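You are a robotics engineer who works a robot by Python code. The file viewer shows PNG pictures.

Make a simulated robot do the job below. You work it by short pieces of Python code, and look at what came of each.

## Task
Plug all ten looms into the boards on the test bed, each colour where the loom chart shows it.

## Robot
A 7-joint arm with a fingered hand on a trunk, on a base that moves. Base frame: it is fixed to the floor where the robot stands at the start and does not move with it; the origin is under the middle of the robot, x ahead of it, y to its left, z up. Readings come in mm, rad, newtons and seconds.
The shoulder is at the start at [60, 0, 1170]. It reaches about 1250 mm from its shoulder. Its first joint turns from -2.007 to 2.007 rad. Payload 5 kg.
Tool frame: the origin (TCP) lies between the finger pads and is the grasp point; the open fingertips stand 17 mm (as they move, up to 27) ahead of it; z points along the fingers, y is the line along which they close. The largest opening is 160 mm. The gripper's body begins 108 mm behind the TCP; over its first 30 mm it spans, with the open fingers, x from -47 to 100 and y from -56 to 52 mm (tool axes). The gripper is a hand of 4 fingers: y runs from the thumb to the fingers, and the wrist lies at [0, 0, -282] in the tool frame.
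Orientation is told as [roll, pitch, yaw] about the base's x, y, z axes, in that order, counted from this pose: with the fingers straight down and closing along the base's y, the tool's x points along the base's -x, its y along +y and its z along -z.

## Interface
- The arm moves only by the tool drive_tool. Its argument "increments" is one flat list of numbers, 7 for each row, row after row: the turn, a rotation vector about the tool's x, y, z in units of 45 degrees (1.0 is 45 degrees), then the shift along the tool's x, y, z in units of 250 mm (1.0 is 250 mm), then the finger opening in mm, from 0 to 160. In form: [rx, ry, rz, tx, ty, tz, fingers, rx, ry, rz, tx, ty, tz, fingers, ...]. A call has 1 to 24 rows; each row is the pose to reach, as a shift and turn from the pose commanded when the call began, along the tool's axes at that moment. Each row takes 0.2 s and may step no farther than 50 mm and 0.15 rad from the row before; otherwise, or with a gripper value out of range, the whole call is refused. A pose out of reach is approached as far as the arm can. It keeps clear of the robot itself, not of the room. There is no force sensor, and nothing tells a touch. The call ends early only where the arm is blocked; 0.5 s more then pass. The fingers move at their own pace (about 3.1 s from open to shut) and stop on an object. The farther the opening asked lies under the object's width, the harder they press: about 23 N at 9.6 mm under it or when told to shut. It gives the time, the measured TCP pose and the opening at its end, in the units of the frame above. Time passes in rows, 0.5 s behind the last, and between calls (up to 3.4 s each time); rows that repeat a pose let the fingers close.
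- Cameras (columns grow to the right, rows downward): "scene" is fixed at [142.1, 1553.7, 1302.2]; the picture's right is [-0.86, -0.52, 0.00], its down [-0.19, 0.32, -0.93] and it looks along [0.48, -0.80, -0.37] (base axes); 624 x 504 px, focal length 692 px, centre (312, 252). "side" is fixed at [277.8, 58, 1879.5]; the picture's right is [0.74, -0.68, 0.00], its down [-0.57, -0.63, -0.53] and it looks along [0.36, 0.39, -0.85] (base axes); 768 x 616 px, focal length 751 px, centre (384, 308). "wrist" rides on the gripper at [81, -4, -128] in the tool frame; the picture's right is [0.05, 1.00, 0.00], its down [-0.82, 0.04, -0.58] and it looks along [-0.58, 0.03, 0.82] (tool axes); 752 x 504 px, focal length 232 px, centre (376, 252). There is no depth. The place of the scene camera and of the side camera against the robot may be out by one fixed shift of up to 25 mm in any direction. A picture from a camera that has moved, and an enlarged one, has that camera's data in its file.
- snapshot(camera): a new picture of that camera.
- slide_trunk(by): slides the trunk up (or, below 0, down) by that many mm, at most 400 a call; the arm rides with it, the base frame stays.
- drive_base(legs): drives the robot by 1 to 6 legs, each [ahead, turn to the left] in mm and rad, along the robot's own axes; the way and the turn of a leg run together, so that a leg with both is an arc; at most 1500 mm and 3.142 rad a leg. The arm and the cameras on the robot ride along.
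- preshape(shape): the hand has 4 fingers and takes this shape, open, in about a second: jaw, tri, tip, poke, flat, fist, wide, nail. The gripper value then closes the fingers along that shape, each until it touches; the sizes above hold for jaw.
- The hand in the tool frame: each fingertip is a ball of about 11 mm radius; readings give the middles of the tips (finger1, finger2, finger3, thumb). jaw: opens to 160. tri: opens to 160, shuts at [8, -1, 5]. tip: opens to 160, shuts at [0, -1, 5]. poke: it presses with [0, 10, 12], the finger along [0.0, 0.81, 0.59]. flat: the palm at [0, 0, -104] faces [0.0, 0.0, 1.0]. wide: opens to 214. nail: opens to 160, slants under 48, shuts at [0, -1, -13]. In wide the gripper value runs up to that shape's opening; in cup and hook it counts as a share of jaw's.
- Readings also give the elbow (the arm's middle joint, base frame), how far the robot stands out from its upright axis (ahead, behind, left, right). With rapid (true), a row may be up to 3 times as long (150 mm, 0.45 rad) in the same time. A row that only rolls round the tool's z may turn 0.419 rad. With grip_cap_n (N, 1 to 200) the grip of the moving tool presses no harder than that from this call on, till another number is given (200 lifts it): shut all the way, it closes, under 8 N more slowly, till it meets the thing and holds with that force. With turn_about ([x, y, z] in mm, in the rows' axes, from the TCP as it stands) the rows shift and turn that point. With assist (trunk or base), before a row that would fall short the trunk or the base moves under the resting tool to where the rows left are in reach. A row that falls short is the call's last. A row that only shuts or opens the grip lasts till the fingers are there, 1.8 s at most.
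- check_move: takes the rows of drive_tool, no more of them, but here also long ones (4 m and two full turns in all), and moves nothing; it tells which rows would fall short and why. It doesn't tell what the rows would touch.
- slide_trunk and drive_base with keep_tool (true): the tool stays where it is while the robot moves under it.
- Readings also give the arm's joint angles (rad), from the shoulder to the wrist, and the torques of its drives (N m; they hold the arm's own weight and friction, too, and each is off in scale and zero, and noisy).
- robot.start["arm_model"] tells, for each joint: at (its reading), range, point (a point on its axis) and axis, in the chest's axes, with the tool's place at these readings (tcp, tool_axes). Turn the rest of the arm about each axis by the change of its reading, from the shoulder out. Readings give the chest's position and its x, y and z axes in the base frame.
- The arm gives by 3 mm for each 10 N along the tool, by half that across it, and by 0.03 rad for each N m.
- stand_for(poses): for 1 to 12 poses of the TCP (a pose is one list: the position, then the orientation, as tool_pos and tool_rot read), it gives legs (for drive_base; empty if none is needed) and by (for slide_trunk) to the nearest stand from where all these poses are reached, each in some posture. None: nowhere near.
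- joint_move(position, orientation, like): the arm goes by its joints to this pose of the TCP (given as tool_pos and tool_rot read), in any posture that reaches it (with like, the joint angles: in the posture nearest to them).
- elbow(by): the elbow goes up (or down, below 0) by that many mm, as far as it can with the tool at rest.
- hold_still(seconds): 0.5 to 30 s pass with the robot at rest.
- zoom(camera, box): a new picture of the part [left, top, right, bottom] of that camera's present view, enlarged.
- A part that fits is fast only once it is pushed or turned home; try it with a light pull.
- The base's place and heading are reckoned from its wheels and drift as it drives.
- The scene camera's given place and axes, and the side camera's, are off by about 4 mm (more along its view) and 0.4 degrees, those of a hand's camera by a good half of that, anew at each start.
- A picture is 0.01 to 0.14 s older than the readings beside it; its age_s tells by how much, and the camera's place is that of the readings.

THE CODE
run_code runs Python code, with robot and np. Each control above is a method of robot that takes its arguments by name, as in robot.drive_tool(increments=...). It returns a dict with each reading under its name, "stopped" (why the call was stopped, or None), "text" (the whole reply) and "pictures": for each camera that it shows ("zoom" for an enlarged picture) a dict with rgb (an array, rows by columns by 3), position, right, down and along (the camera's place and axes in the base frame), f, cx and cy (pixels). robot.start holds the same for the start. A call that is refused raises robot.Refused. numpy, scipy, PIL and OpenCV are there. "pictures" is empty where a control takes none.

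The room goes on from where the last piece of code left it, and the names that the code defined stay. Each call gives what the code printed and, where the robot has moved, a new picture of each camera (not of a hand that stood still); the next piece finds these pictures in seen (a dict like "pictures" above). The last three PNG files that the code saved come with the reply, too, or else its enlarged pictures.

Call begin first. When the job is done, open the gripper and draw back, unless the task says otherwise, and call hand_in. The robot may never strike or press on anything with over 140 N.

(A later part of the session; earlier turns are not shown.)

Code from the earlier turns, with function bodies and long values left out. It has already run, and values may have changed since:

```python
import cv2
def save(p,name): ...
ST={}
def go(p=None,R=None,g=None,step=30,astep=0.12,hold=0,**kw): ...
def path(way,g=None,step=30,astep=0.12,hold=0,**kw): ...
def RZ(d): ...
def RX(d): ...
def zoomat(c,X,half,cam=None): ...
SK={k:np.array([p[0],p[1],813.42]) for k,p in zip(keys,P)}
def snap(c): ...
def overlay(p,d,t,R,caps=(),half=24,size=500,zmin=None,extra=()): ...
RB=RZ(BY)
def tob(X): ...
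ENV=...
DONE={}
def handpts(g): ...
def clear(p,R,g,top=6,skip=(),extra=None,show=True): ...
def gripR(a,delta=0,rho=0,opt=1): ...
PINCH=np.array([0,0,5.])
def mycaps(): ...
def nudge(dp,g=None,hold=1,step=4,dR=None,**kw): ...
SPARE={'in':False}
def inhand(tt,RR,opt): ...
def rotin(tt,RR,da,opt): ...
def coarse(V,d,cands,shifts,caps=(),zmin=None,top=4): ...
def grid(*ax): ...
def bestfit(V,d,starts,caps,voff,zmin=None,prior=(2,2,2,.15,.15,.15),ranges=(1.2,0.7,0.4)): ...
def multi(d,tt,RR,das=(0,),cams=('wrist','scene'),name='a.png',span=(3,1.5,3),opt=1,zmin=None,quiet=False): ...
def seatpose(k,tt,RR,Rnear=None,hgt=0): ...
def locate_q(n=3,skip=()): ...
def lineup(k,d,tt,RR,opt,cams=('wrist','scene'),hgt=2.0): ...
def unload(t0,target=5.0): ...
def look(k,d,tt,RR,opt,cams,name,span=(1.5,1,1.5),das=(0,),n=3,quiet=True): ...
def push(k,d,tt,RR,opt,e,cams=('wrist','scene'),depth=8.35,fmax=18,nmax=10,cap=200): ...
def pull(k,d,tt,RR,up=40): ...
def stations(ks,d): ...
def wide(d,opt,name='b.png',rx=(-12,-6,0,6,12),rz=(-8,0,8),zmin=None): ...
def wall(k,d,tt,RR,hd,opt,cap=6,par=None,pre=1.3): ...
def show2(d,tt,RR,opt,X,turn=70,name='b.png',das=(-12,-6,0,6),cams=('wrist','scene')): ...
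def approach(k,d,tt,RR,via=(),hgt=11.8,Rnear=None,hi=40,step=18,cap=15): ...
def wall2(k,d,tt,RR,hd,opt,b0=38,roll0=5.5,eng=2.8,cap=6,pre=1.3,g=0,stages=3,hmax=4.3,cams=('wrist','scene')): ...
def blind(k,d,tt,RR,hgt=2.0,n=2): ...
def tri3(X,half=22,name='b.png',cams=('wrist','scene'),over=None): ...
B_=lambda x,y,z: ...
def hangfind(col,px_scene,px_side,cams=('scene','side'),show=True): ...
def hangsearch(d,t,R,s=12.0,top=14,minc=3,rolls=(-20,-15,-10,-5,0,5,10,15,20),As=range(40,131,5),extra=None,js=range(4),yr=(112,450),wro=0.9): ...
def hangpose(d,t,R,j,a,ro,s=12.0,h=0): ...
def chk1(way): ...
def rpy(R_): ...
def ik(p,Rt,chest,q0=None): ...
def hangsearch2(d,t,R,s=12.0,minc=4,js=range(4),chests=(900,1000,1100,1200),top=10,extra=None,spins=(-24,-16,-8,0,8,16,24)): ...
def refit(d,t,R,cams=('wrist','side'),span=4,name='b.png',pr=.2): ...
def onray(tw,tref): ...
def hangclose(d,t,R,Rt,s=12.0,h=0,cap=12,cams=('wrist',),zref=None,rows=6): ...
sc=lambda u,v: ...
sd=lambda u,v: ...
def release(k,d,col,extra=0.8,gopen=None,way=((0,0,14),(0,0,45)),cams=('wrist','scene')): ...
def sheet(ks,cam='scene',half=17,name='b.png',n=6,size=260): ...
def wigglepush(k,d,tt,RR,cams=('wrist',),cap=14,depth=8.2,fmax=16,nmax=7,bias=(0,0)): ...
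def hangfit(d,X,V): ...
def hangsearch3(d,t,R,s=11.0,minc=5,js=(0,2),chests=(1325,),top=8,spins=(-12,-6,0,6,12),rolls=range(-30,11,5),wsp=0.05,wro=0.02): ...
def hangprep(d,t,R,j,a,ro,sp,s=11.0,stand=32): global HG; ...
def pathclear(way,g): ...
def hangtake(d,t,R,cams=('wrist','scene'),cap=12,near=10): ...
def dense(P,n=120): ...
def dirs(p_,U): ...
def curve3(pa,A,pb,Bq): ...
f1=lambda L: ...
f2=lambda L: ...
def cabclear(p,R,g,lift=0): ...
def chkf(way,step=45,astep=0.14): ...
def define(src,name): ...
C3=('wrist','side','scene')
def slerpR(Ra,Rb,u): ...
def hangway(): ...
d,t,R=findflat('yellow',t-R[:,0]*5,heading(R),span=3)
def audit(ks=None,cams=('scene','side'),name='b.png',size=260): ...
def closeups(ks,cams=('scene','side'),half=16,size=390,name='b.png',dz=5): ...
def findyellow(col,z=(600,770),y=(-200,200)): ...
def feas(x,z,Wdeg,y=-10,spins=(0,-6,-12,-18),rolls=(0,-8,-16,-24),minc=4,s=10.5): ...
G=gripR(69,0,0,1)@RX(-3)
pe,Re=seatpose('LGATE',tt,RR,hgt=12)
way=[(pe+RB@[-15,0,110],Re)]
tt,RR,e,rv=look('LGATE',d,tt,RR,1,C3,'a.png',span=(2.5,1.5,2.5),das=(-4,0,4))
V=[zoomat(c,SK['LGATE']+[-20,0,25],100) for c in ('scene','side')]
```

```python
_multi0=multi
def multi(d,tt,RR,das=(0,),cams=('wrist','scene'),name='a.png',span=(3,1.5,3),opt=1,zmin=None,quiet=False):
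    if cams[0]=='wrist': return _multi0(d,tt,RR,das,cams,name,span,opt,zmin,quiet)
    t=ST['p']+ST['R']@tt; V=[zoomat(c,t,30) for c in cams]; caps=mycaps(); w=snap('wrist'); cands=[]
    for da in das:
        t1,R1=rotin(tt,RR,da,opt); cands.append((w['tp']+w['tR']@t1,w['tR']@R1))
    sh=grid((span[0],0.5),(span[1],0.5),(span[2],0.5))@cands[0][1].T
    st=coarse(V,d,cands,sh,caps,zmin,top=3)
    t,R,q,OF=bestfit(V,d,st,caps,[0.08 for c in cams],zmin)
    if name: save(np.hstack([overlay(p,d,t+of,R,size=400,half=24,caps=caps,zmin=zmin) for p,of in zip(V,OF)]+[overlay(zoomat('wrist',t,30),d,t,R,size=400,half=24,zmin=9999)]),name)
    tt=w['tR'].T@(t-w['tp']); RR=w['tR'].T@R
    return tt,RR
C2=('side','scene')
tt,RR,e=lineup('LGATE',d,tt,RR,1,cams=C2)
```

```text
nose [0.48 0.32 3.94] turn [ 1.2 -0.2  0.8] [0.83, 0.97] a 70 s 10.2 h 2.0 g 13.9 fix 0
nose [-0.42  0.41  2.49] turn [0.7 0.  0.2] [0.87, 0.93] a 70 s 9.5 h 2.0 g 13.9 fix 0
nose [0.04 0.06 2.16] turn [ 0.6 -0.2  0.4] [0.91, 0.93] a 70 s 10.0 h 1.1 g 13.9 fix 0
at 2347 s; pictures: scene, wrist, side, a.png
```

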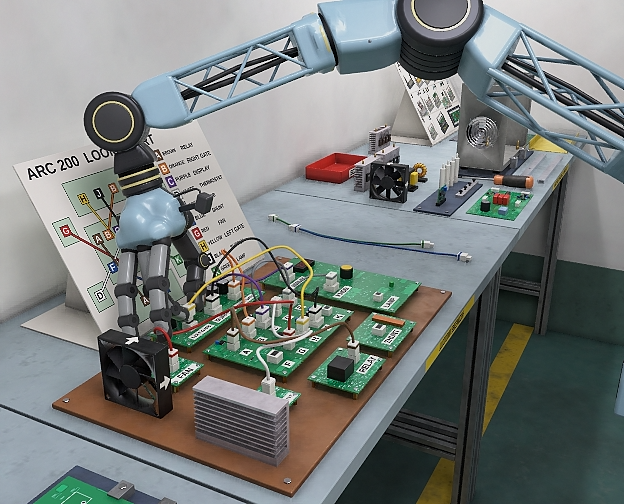

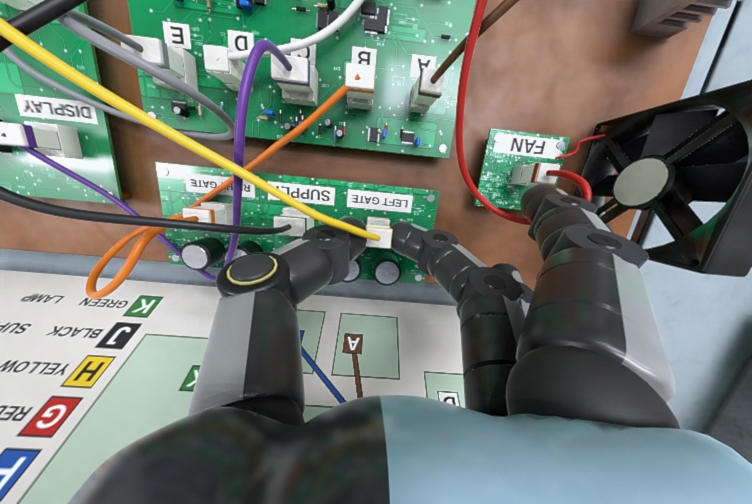

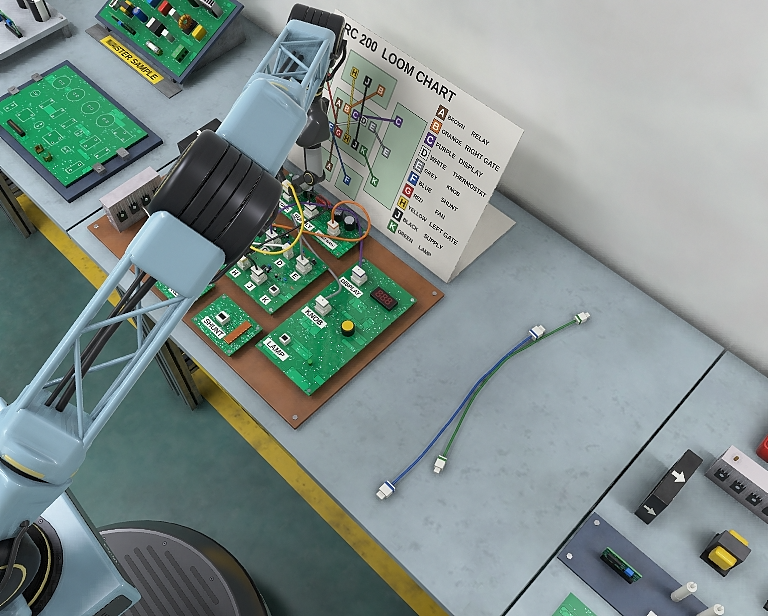

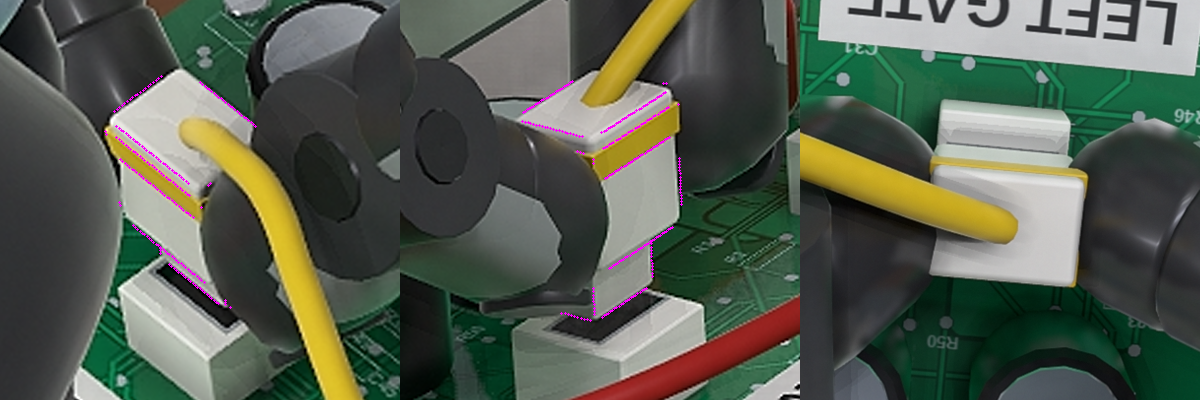

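```python
tt,RR,e=push('LGATE',d,tt,RR,1,e,cams=C2,cap=20,fmax=15)
```

```text
nose [-0.01 -0.09 -0.12] turn [0.4 0.6 0.2] [0.85, 0.99] a 70 s 10.3 h 0.7 g 13.9 fix 0
    F [-1.  0.  0.] cmd 3.0
nose [ 0.03  0.01 -1.59] turn [-0.   0.9 -0.3] [0.94, 1.0] a 71 s 10.1 h 1.3 g 13.9 fix 0
    F [-0.  0.  2.] cmd 5.2
nose [ 0.03  0.09 -2.36] turn [ 0.   1.5 -0.3] [0.74, 1.0] a 71 s 9.2 h 0.6 g 13.9 fix 0
    F [-1. -1.  5.] cmd 7.4
nose [ 0.08  0.01 -3.94] turn [-0.8  2.6 -1. ] [0.84, 0.93] a 73 s 8.7 h 1.6 g 13.8 fix 0
    F [-1. -1.  8.] cmd 10.4
nose [ 0.37 -0.23 -6.87] turn [-0.8  0.7 -1.2] [0.82, 1.0] a 71 s 8.8 h 1.4 g 13.8 fix 0
    F [-1. -0.  8.] cmd 13.4
nose [ 0.8  -0.45 -8.31] turn [-1.3 -2.3 -1.8] [0.89, 1.0] a 68 s 9.5 h 1.3 g 13.9 fix 0
    F [-1. -0. 10.] cmd 16.4
nose [ 1.09 -1.06 -8.44] turn [-3.5 -2.4 -3.3] [0.88, 1.0] a 68 s 8.8 h 0.8 g 14.5 fix 0
    F [-1. -0. 15.] cmd 19.4
at 2352 s; pictures: scene, wrist, side, b.png
```

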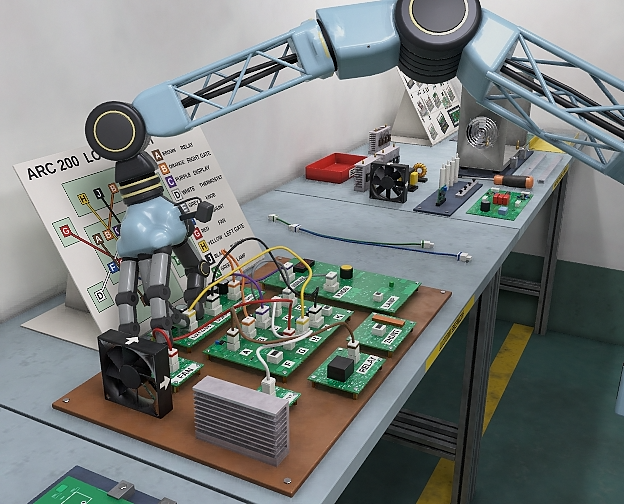

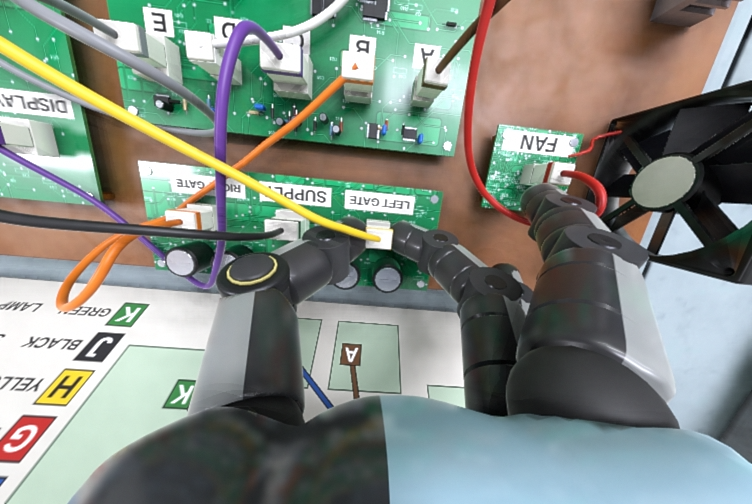

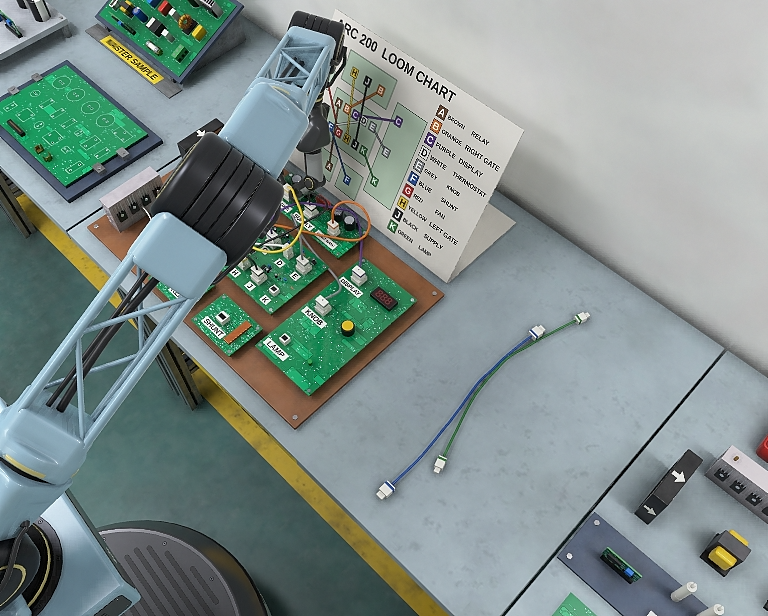

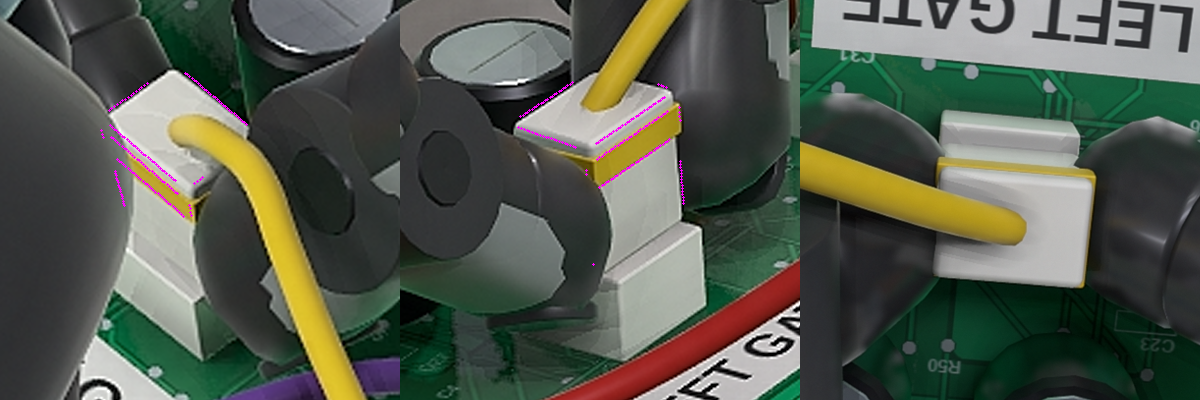

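```python
print('unload',unload(ST['t0'],target=3).round(0))
nudge([0,0,0],g=d['W']+6,hold=3,grip_cap_n=200); SPARE['in']=False; DONE['LGATE']='yellow'
print(ST['r']['fingertips'],ST['r']['grip_width'])
X=SK['FAN']+[10,0,25]
a=zoomat('scene',X,70)['rgb']; b=zoomat('wrist',X,60)['rgb']
save(np.hstack([a,b]),'a.png')
```

```text
unload [2. 1. 3.]
[[30.1, 127.0, -17.0], [0.3, 22.0, 6.3], [-30.1, 124.1, -15.0], [0.2, -24.2, 4.1]] 22.6
at 2356 s; pictures: scene, wrist, side, a.png
```

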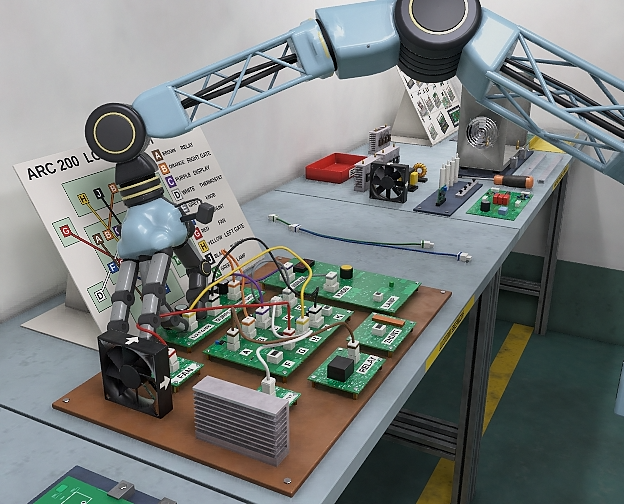

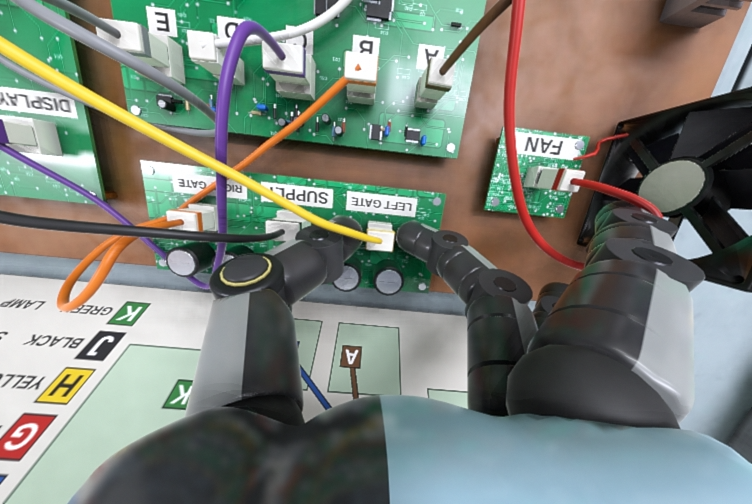

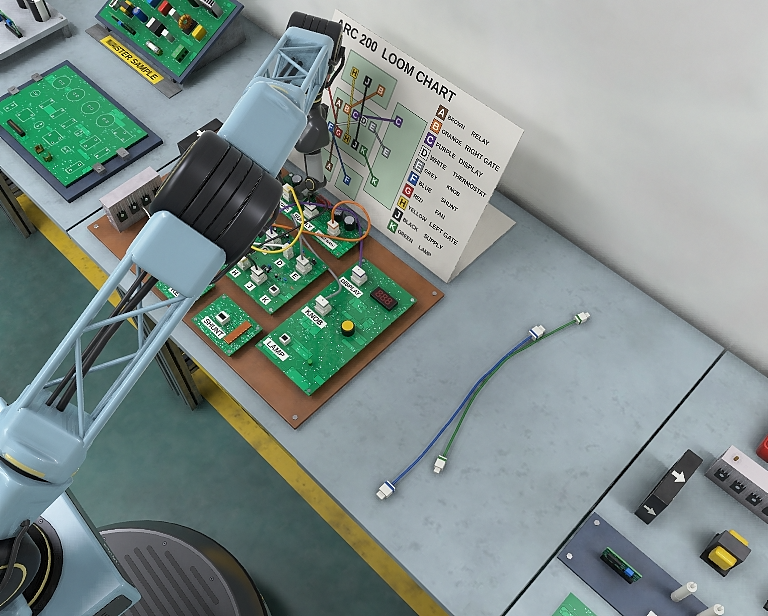

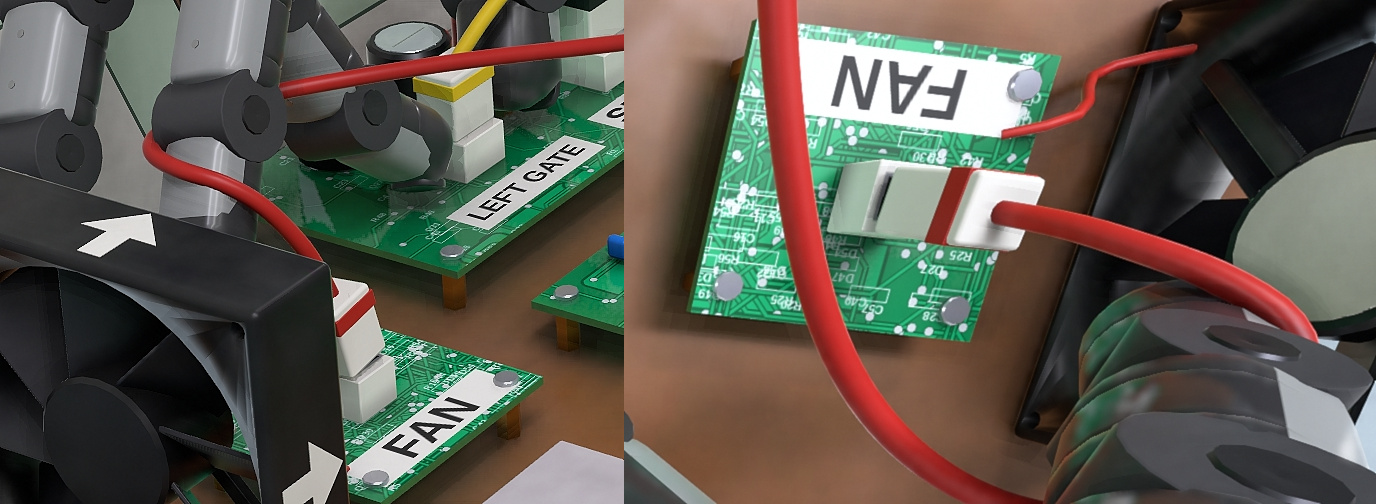

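```python
ft=np.array(ST['r']['fingertips']); print(tob(ST['p']+ft@ST['R'].T)); print(tob(ST['p']))
print({k:v for k,v in ENV.items() if 'fan' in k.lower() or 'cap' in k.lower()})
for dv in [(0,0,0),(-4,0,6),(-8,0,14),(-12,0,22),(-14,-6,30),(-14,-12,40)]:
    print(dv,end=' '); clear(ST['p']+RB@np.array(dv,float),ST['R'],ST['r']['grip_width'],top=5)
```

```text
[[ 62.89 186.27 849.96]
 [ 88.61  82.54 817.8 ]
 [118.87 186.42 827.55]
 [ 91.96  36.45 819.79]]
[ 92.23  60.7  823.6 ]
{'fanb': (12, 66, 135, 195, 798, 802.9), 'fan': (-5, 88, 221, 248, 788, 880), 'loosefan': (50, 157, -768, -733, 780, 875), 'sFAN': (np.float64(34.61387636458116), np.float64(47.31387636458116), np.float64(158.54287683299626), np.float64(171.24287683299625), 803, 812.87), 'cap-70': (113, 130, -78.5, -61.5, 803, 822.2), 'cap-46': (113, 130, -54.5, -37.5, 803, 822.2), 'cap46': (113, 130, 37.5, 54.5, 803, 822.2), 'cap70': (113, 130, 61.5, 78.5, 803, 822.2), 'redcap': (116, 127, -15, 15, 803, 820)}
(0, 0, 0) [(1.3, 'supb', 'tnail'), (1.6, 'supb', 'fnail'), (2.1, 'pLGATE', 'ttip'), (3.3, 'pLGATE', 'ftip'), (3.9, 'sLGATE', 'ttip')]
(-4, 0, 6) [(2.1, 'pLGATE', 'ttip'), (3.3, 'pLGATE', 'ftip'), (7.3, 'sLGATE', 'ftip'), (7.3, 'sLGATE', 'ttip'), (7.3, 'supb', 'tnail')]
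(-8, 0, 14) [(2.4, 'pLGATE', 'ttip'), (4.0, 'pLGATE', 'ftip'), (12.6, 'sLGATE', 'fnail'), (13.2, 'sLGATE', 'ftip'), (13.4, 'pSUPPLY', 'ttip')]
(-12, 0, 22) [(6.3, 'pLGATE', 'ttip'), (7.7, 'pLGATE', 'ftip'), (17.7, 'pSUPPLY', 'ttip'), (18.4, 'sLGATE', 'fnail'), (20.1, 'pSUPPLY', 'tj')]
(-14, -6, 30) [(10.4, 'pLGATE', 'fnail'), (10.6, 'pLGATE', 'ftip'), (17.7, 'pSUPPLY', 'ttip'), (18.5, 'pSUPPLY', 'tnail'), (23.3, 'sLGATE', 'fnail')]
(-14, -12, 40) [(15.7, 'pLGATE', 'fnail'), (18.3, 'pLGATE', 'ftip'), (18.3, 'pSUPPLY', 'tnail'), (32.3, 'sLGATE', 'fnail'), (33.7, 'sSUPPLY', 'tnail')]
at 2356 s; pictures: none, as the robot has not moved
```

```python
P0=ST['p'].copy(); Rr=ST['R']
path([(P0+RB@[-6,0,7.],Rr),(P0+RB@[-13,-1,20.],Rr)],step=4,hold=1)
a=zoomat('scene',X,70)['rgb']; b=zoomat('wrist',X,60)['rgb']
save(np.hstack([a,b]),'a.png')
```

```text
at 2358 s; pictures: scene, wrist, side, a.png
```

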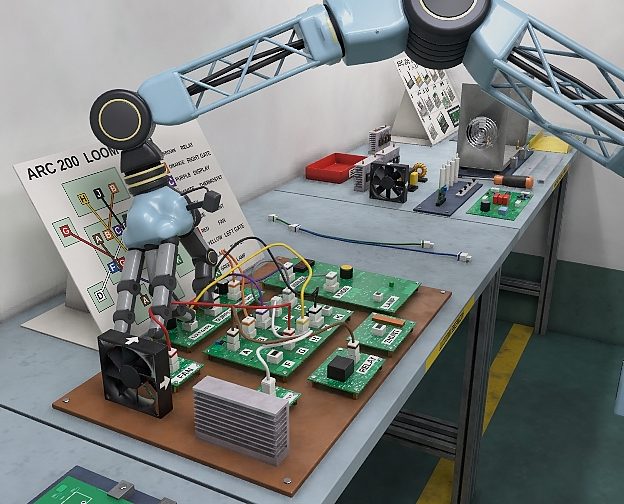

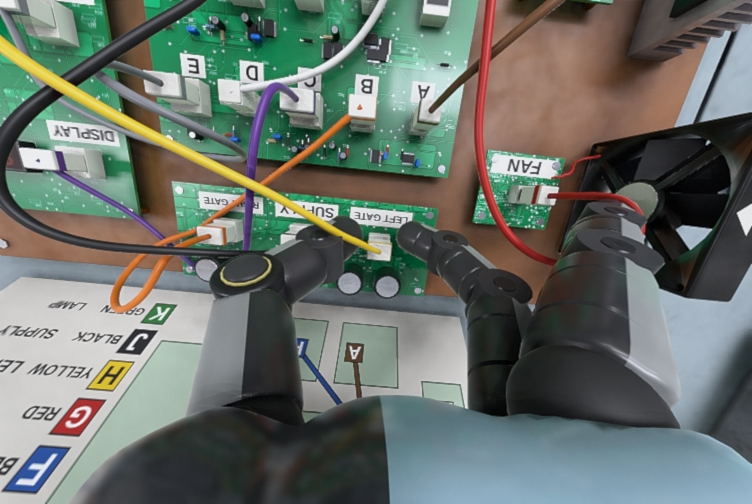

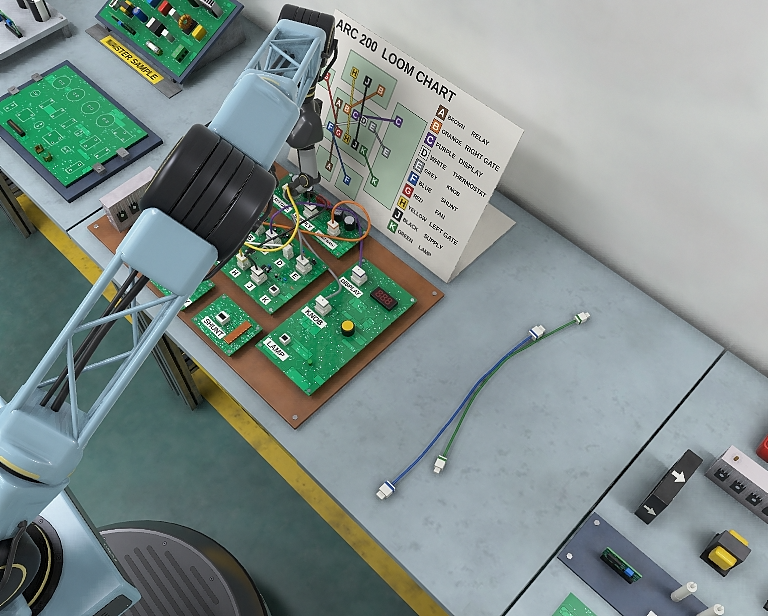

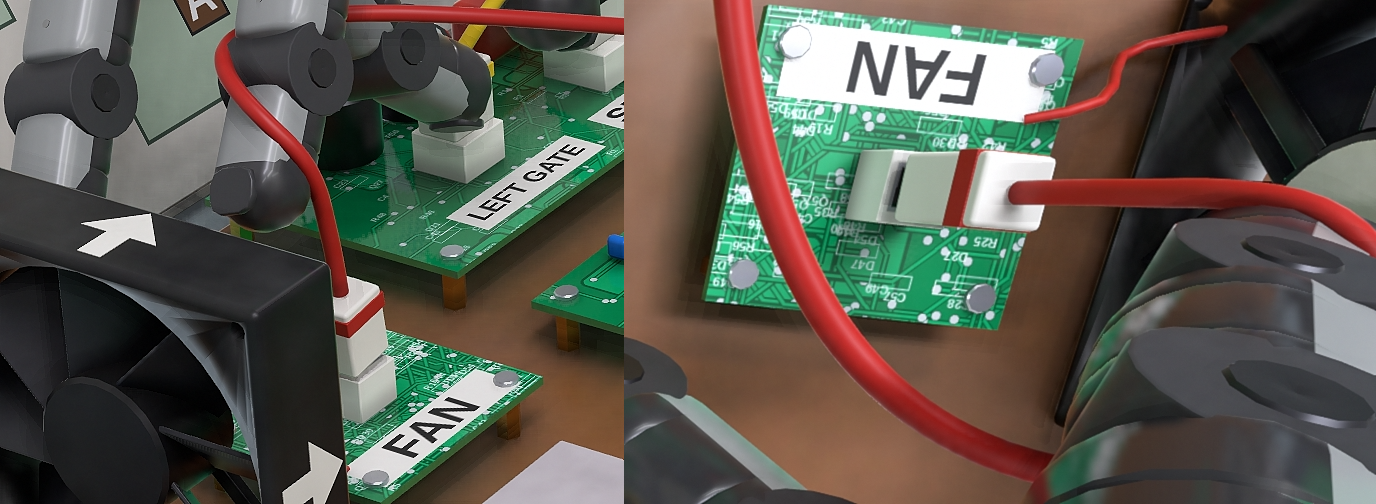

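```python
P1=ST['p'].copy(); R1=ST['R']
for dv,dy in [((-3,-6,3),4),((-5,-14,6),8)]:
    p_=P1+RB@np.array(dv,float); R_=RZ(dy)@R1; print(tob(p_+ft@R_.T).round(0).tolist()); clear(p_,R_,22.6,top=4)
path([(P1+RB@[-3,-6,3.],RZ(4)@R1),(P1+RB@[-5,-14,6.],RZ(8)@R1)],step=4,astep=0.035,hold=1)
a=zoomat('scene',X,70)['rgb']; b=zoomat('wrist',X,60)['rgb']
save(np.hstack([a,b]),'a.png')
```

```text
[[40.0, 177.0, 872.0], [72.0, 75.0, 841.0], [95.0, 180.0, 850.0], [78.0, 29.0, 844.0]]
[(6.9, 'pLGATE', 'ftip'), (12.9, 'pSUPPLY', 'ttip'), (17.7, 'sLGATE', 'fnail'), (20.6, 'sLGATE', 'ftip')]
[[29.0, 166.0, 875.0], [69.0, 66.0, 844.0], [85.0, 173.0, 853.0], [78.0, 21.0, 847.0]]
[(9.2, 'pSUPPLY', 'ttip'), (9.3, 'pSUPPLY', 'tnail'), (10.6, 'pLGATE', 'ftip'), (13.6, 'pLGATE', 'fnail')]
at 2359 s; pictures: scene, wrist, side, a.png
```

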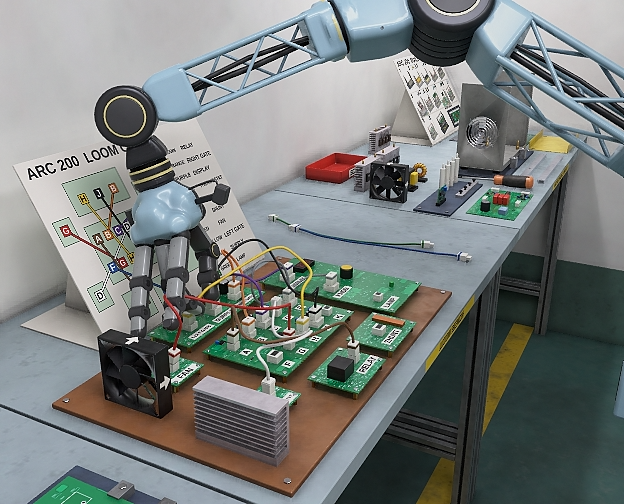

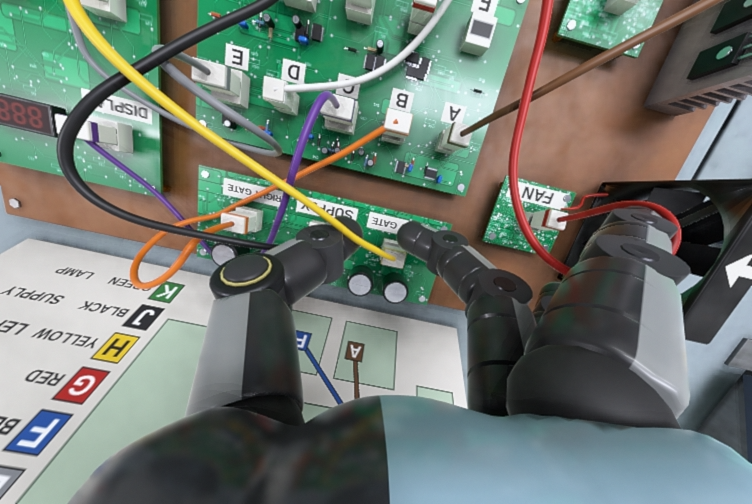

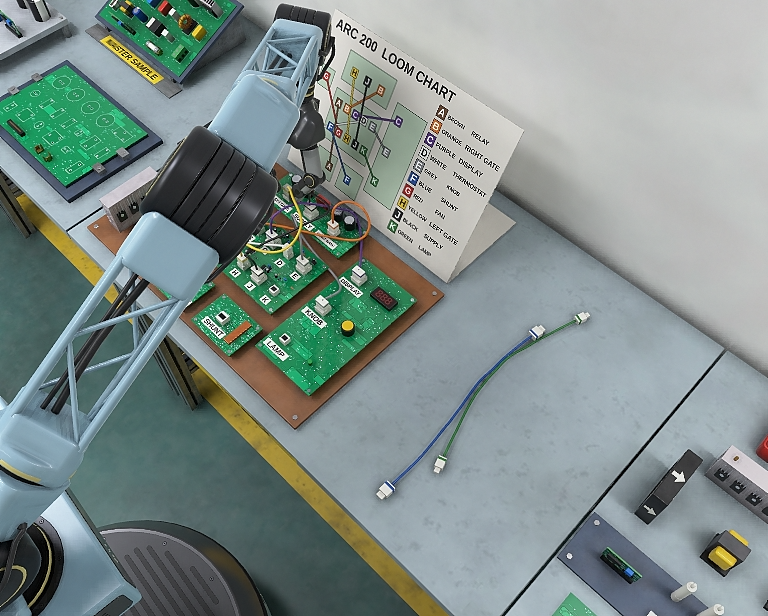

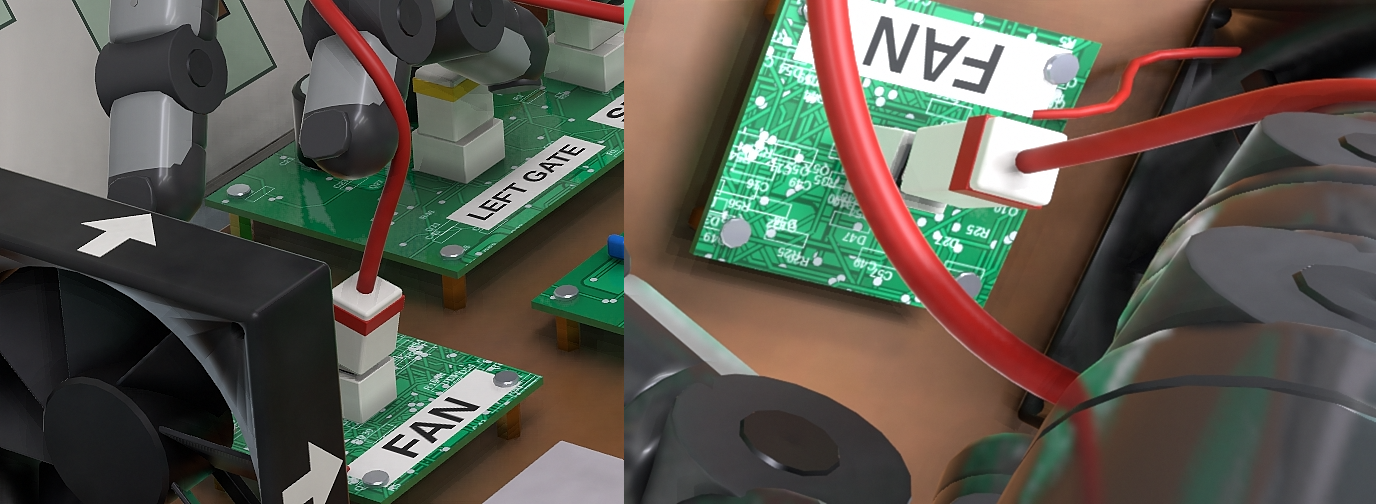

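```python
P2_=ST['p'].copy(); R2_=ST['R']
go(P2_+RB@[3,-1,0.],RZ(-6)@R2_,step=4,astep=0.035,hold=1)
print(tob(ST['p']+ft@ST['R'].T).round(0).tolist())
P_,r_,N_=handpts(22.6); Pb=tob(ST['p']+P_@ST['R'].T)
for nm in sorted(set(N_)):
    if 'sp' in nm: print(nm,Pb[N_==nm].round(0).tolist()[:12])
Xw=B_(30,160,875)
a=zoomat('scene',Xw,90)['rgb']; b=zoomat('wrist',Xw,80)['rgb']
save(np.hstack([a,b]),'a.png')
```

```text
[[47.0, 170.0, 876.0], [75.0, 67.0, 844.0], [102.0, 171.0, 853.0], [80.0, 21.0, 847.0]]
sp-30 [[102.0, 172.0, 853.0], [104.0, 169.0, 856.0], [105.0, 167.0, 858.0], [106.0, 165.0, 861.0], [107.0, 162.0, 864.0], [108.0, 160.0, 867.0], [109.0, 158.0, 869.0], [111.0, 156.0, 872.0], [112.0, 153.0, 875.0], [113.0, 151.0, 877.0], [114.0, 149.0, 880.0], [115.0, 146.0, 883.0]]
sp30 [[46.0, 167.0, 874.0], [47.0, 165.0, 876.0], [49.0, 163.0, 879.0], [50.0, 160.0, 882.0], [51.0, 158.0, 884.0], [52.0, 156.0, 887.0], [53.0, 153.0, 890.0], [55.0, 151.0, 893.0], [56.0, 149.0, 895.0], [57.0, 146.0, 898.0], [58.0, 144.0, 901.0], [59.0, 142.0, 903.0]]
spn-30 [[105.0, 184.0, 847.0], [102.0, 184.0, 849.0], [98.0, 184.0, 850.0], [95.0, 184.0, 851.0]]
spn30 [[48.0, 180.0, 868.0], [45.0, 180.0, 869.0], [42.0, 179.0, 870.0], [39.0, 179.0, 872.0]]
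spp-30 [[120.0, 137.0, 894.0], [122.0, 134.0, 897.0], [123.0, 131.0, 900.0], [124.0, 128.0, 903.0], [126.0, 124.0, 906.0], [127.0, 121.0, 910.0], [129.0, 118.0, 913.0], [130.0, 115.0, 916.0], [132.0, 112.0, 919.0], [133.0, 109.0, 922.0], [134.0, 105.0, 926.0], [136.0, 102.0, 929.0]]
spp30 [[64.0, 132.0, 914.0], [65.0, 129.0, 918.0], [67.0, 126.0, 921.0], [68.0, 123.0, 924.0], [70.0, 120.0, 927.0], [71.0, 117.0, 930.0], [73.0, 114.0, 933.0], [74.0, 110.0, 937.0], [75.0, 107.0, 940.0], [77.0, 104.0, 943.0], [78.0, 101.0, 946.0], [80.0, 98.0, 949.0]]
at 2361 s; pictures: scene, wrist, side, a.png
```

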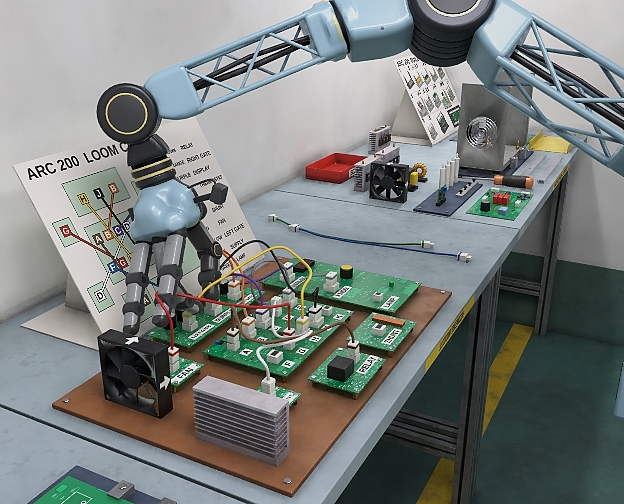

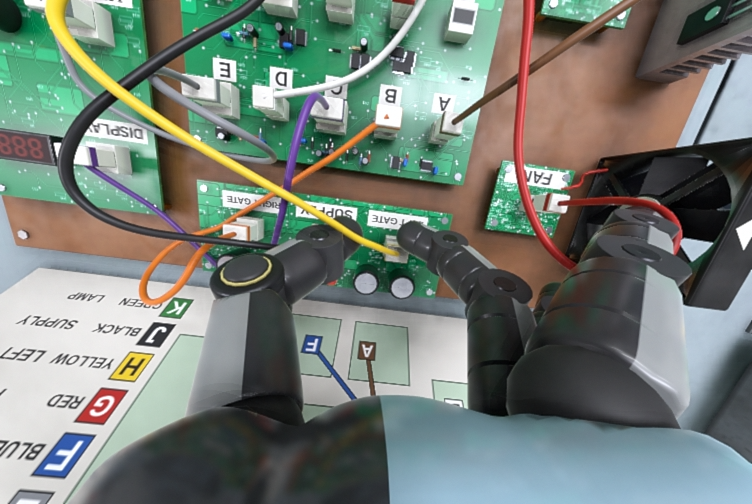

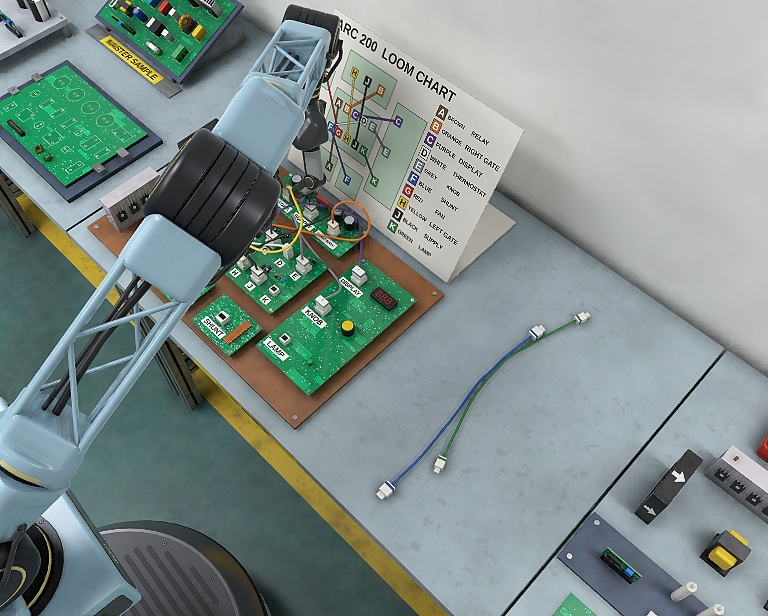

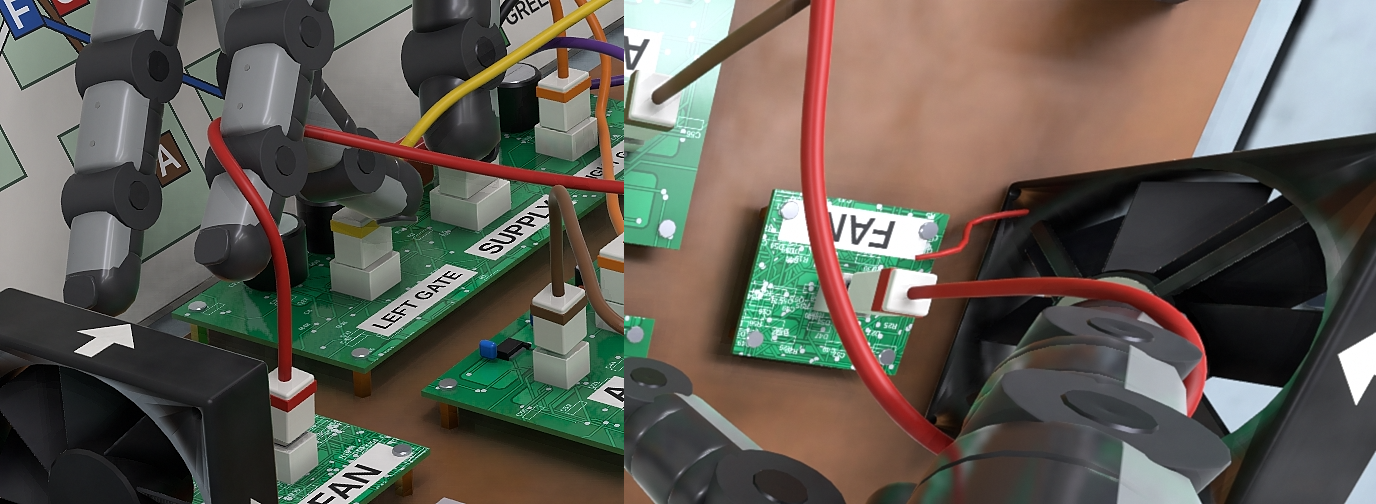

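```python
u=np.array([0.30,-0.62,0.72]); ims=[]
for i in range(2):
    nudge(RB@u*14,step=4,hold=1)
    ims.append(zoomat('scene',Xw,90)['rgb'])
print(tob(ST['p']))
save(np.hstack(ims),'a.png')
```

```text
[ 86.34  28.31 871.8 ]
at 2364 s; pictures: scene, wrist, side, a.png
```

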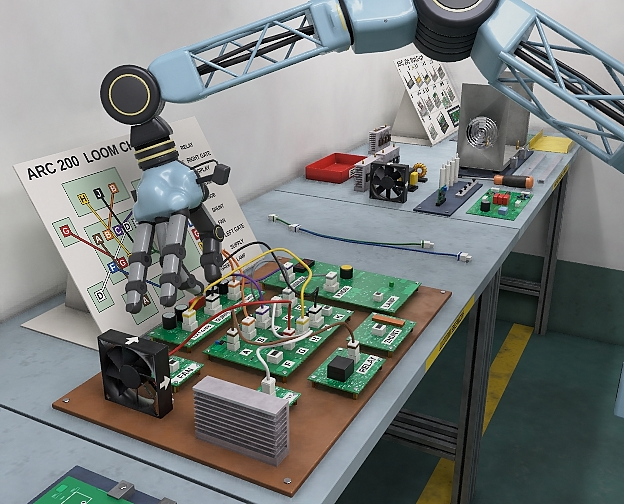

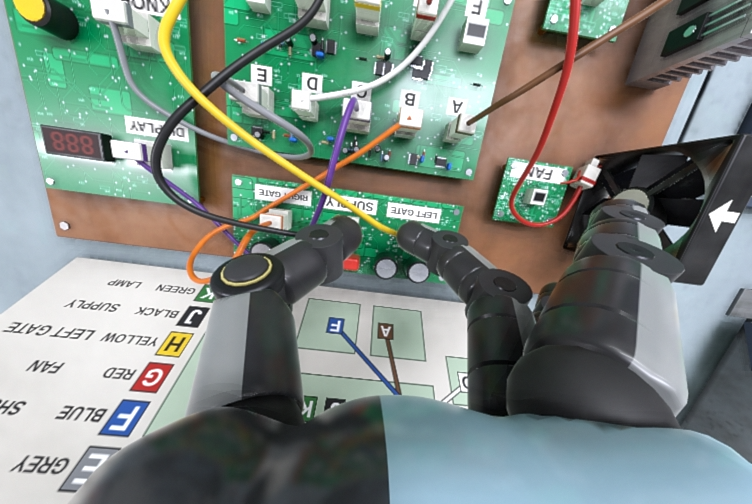

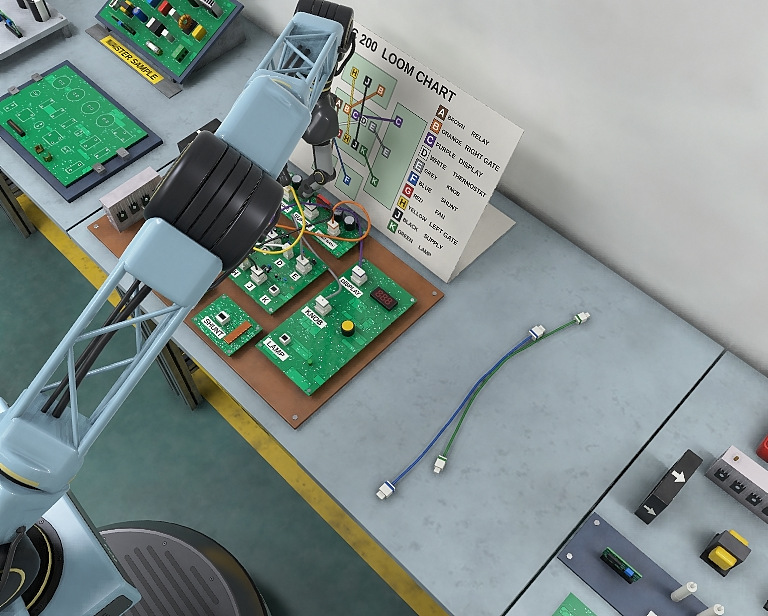

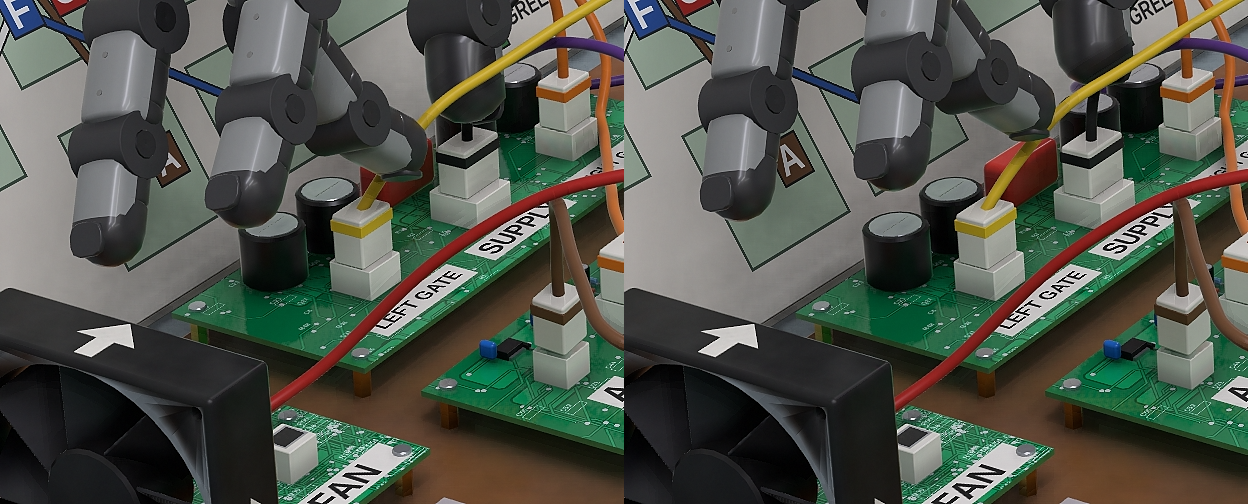

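```python
DONE.pop('FAN')
nudge(RB@[4,0,25.],step=6,hold=0); nudge(RB@[0,0,40.],step=10,hold=1)
print(tob(ST['p']))
Xw=B_(20,190,810)
ims=[zoomat(c,Xw,60)['rgb'] for c in ('wrist','side')]
save(np.hstack([ims[0],cv2.resize(ims[1],(628,504))]),'a.png')
_=audit(cams=('scene','side'))
```

```text
[ 89.35  28.42 937.2 ]
E        grey    [ 0.06  0.01 -0.31] [-0.2 -0.4  0.4] [0.77, 0.92]
KNOB     grey    [-0.04  0.08 -0.32] [-0.2 -0.4  0.4] [0.9, 0.9]
RGATE    orange  [ 0.09  0.12 -0.31] [-0.2 -0.2 -0.3] [0.98, 0.81]
B        orange  [ 0.17  0.02 -0.32] [-0.6 -1.  -0.5] [0.99, 0.66]
C        purple  [-0.02  0.23 -0.23] [0.1 0.7 0.2] [0.97, 0.81]
DISPLAY  purple  [-0.18 -0.25 -0.27] [-0.2 -0.1  0.9] [0.77, 0.94]
A        brown   [0.01 0.18 1.45] [-4.8 -3.9 -0.7] [0.74, 0.06]
RELAY    brown   [0.15 0.01 0.08] [-5.1  1.5 -0.1] [0.86, 0.02]
D        white   [ 0.05 -0.17 -0.36] [-0.7  0.1  0. ] [0.63, 0.51]
THERMO   white   [-0.3   0.44  0.61] [-0.5 -0.9 -1.4] [0.46, 0.07]
J        black   [-0.09  0.18 -0.28] [ 0.1 -0.4 -0.1] [0.85, 0.81]
SUPPLY   black   [-0.14  0.   -0.3 ] [0.1 0.  0.2] [0.94, 0.77]
G        red     [ 0.27 -0.49 -0.69] [ 0.5 -0.2 -0.3] [0.76, 0.1]
H        yellow  [ 0.04  0.16 -0.36] [-0.4 -0.7 -0.5] [0.81, 0.79]
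LGATE    yellow  [-0.08  0.26 -0.41] [-0.2 -0.6  0.2] [0.89, 0.74]
at 2367 s; pictures: scene, wrist, side, a.png, b.png
```

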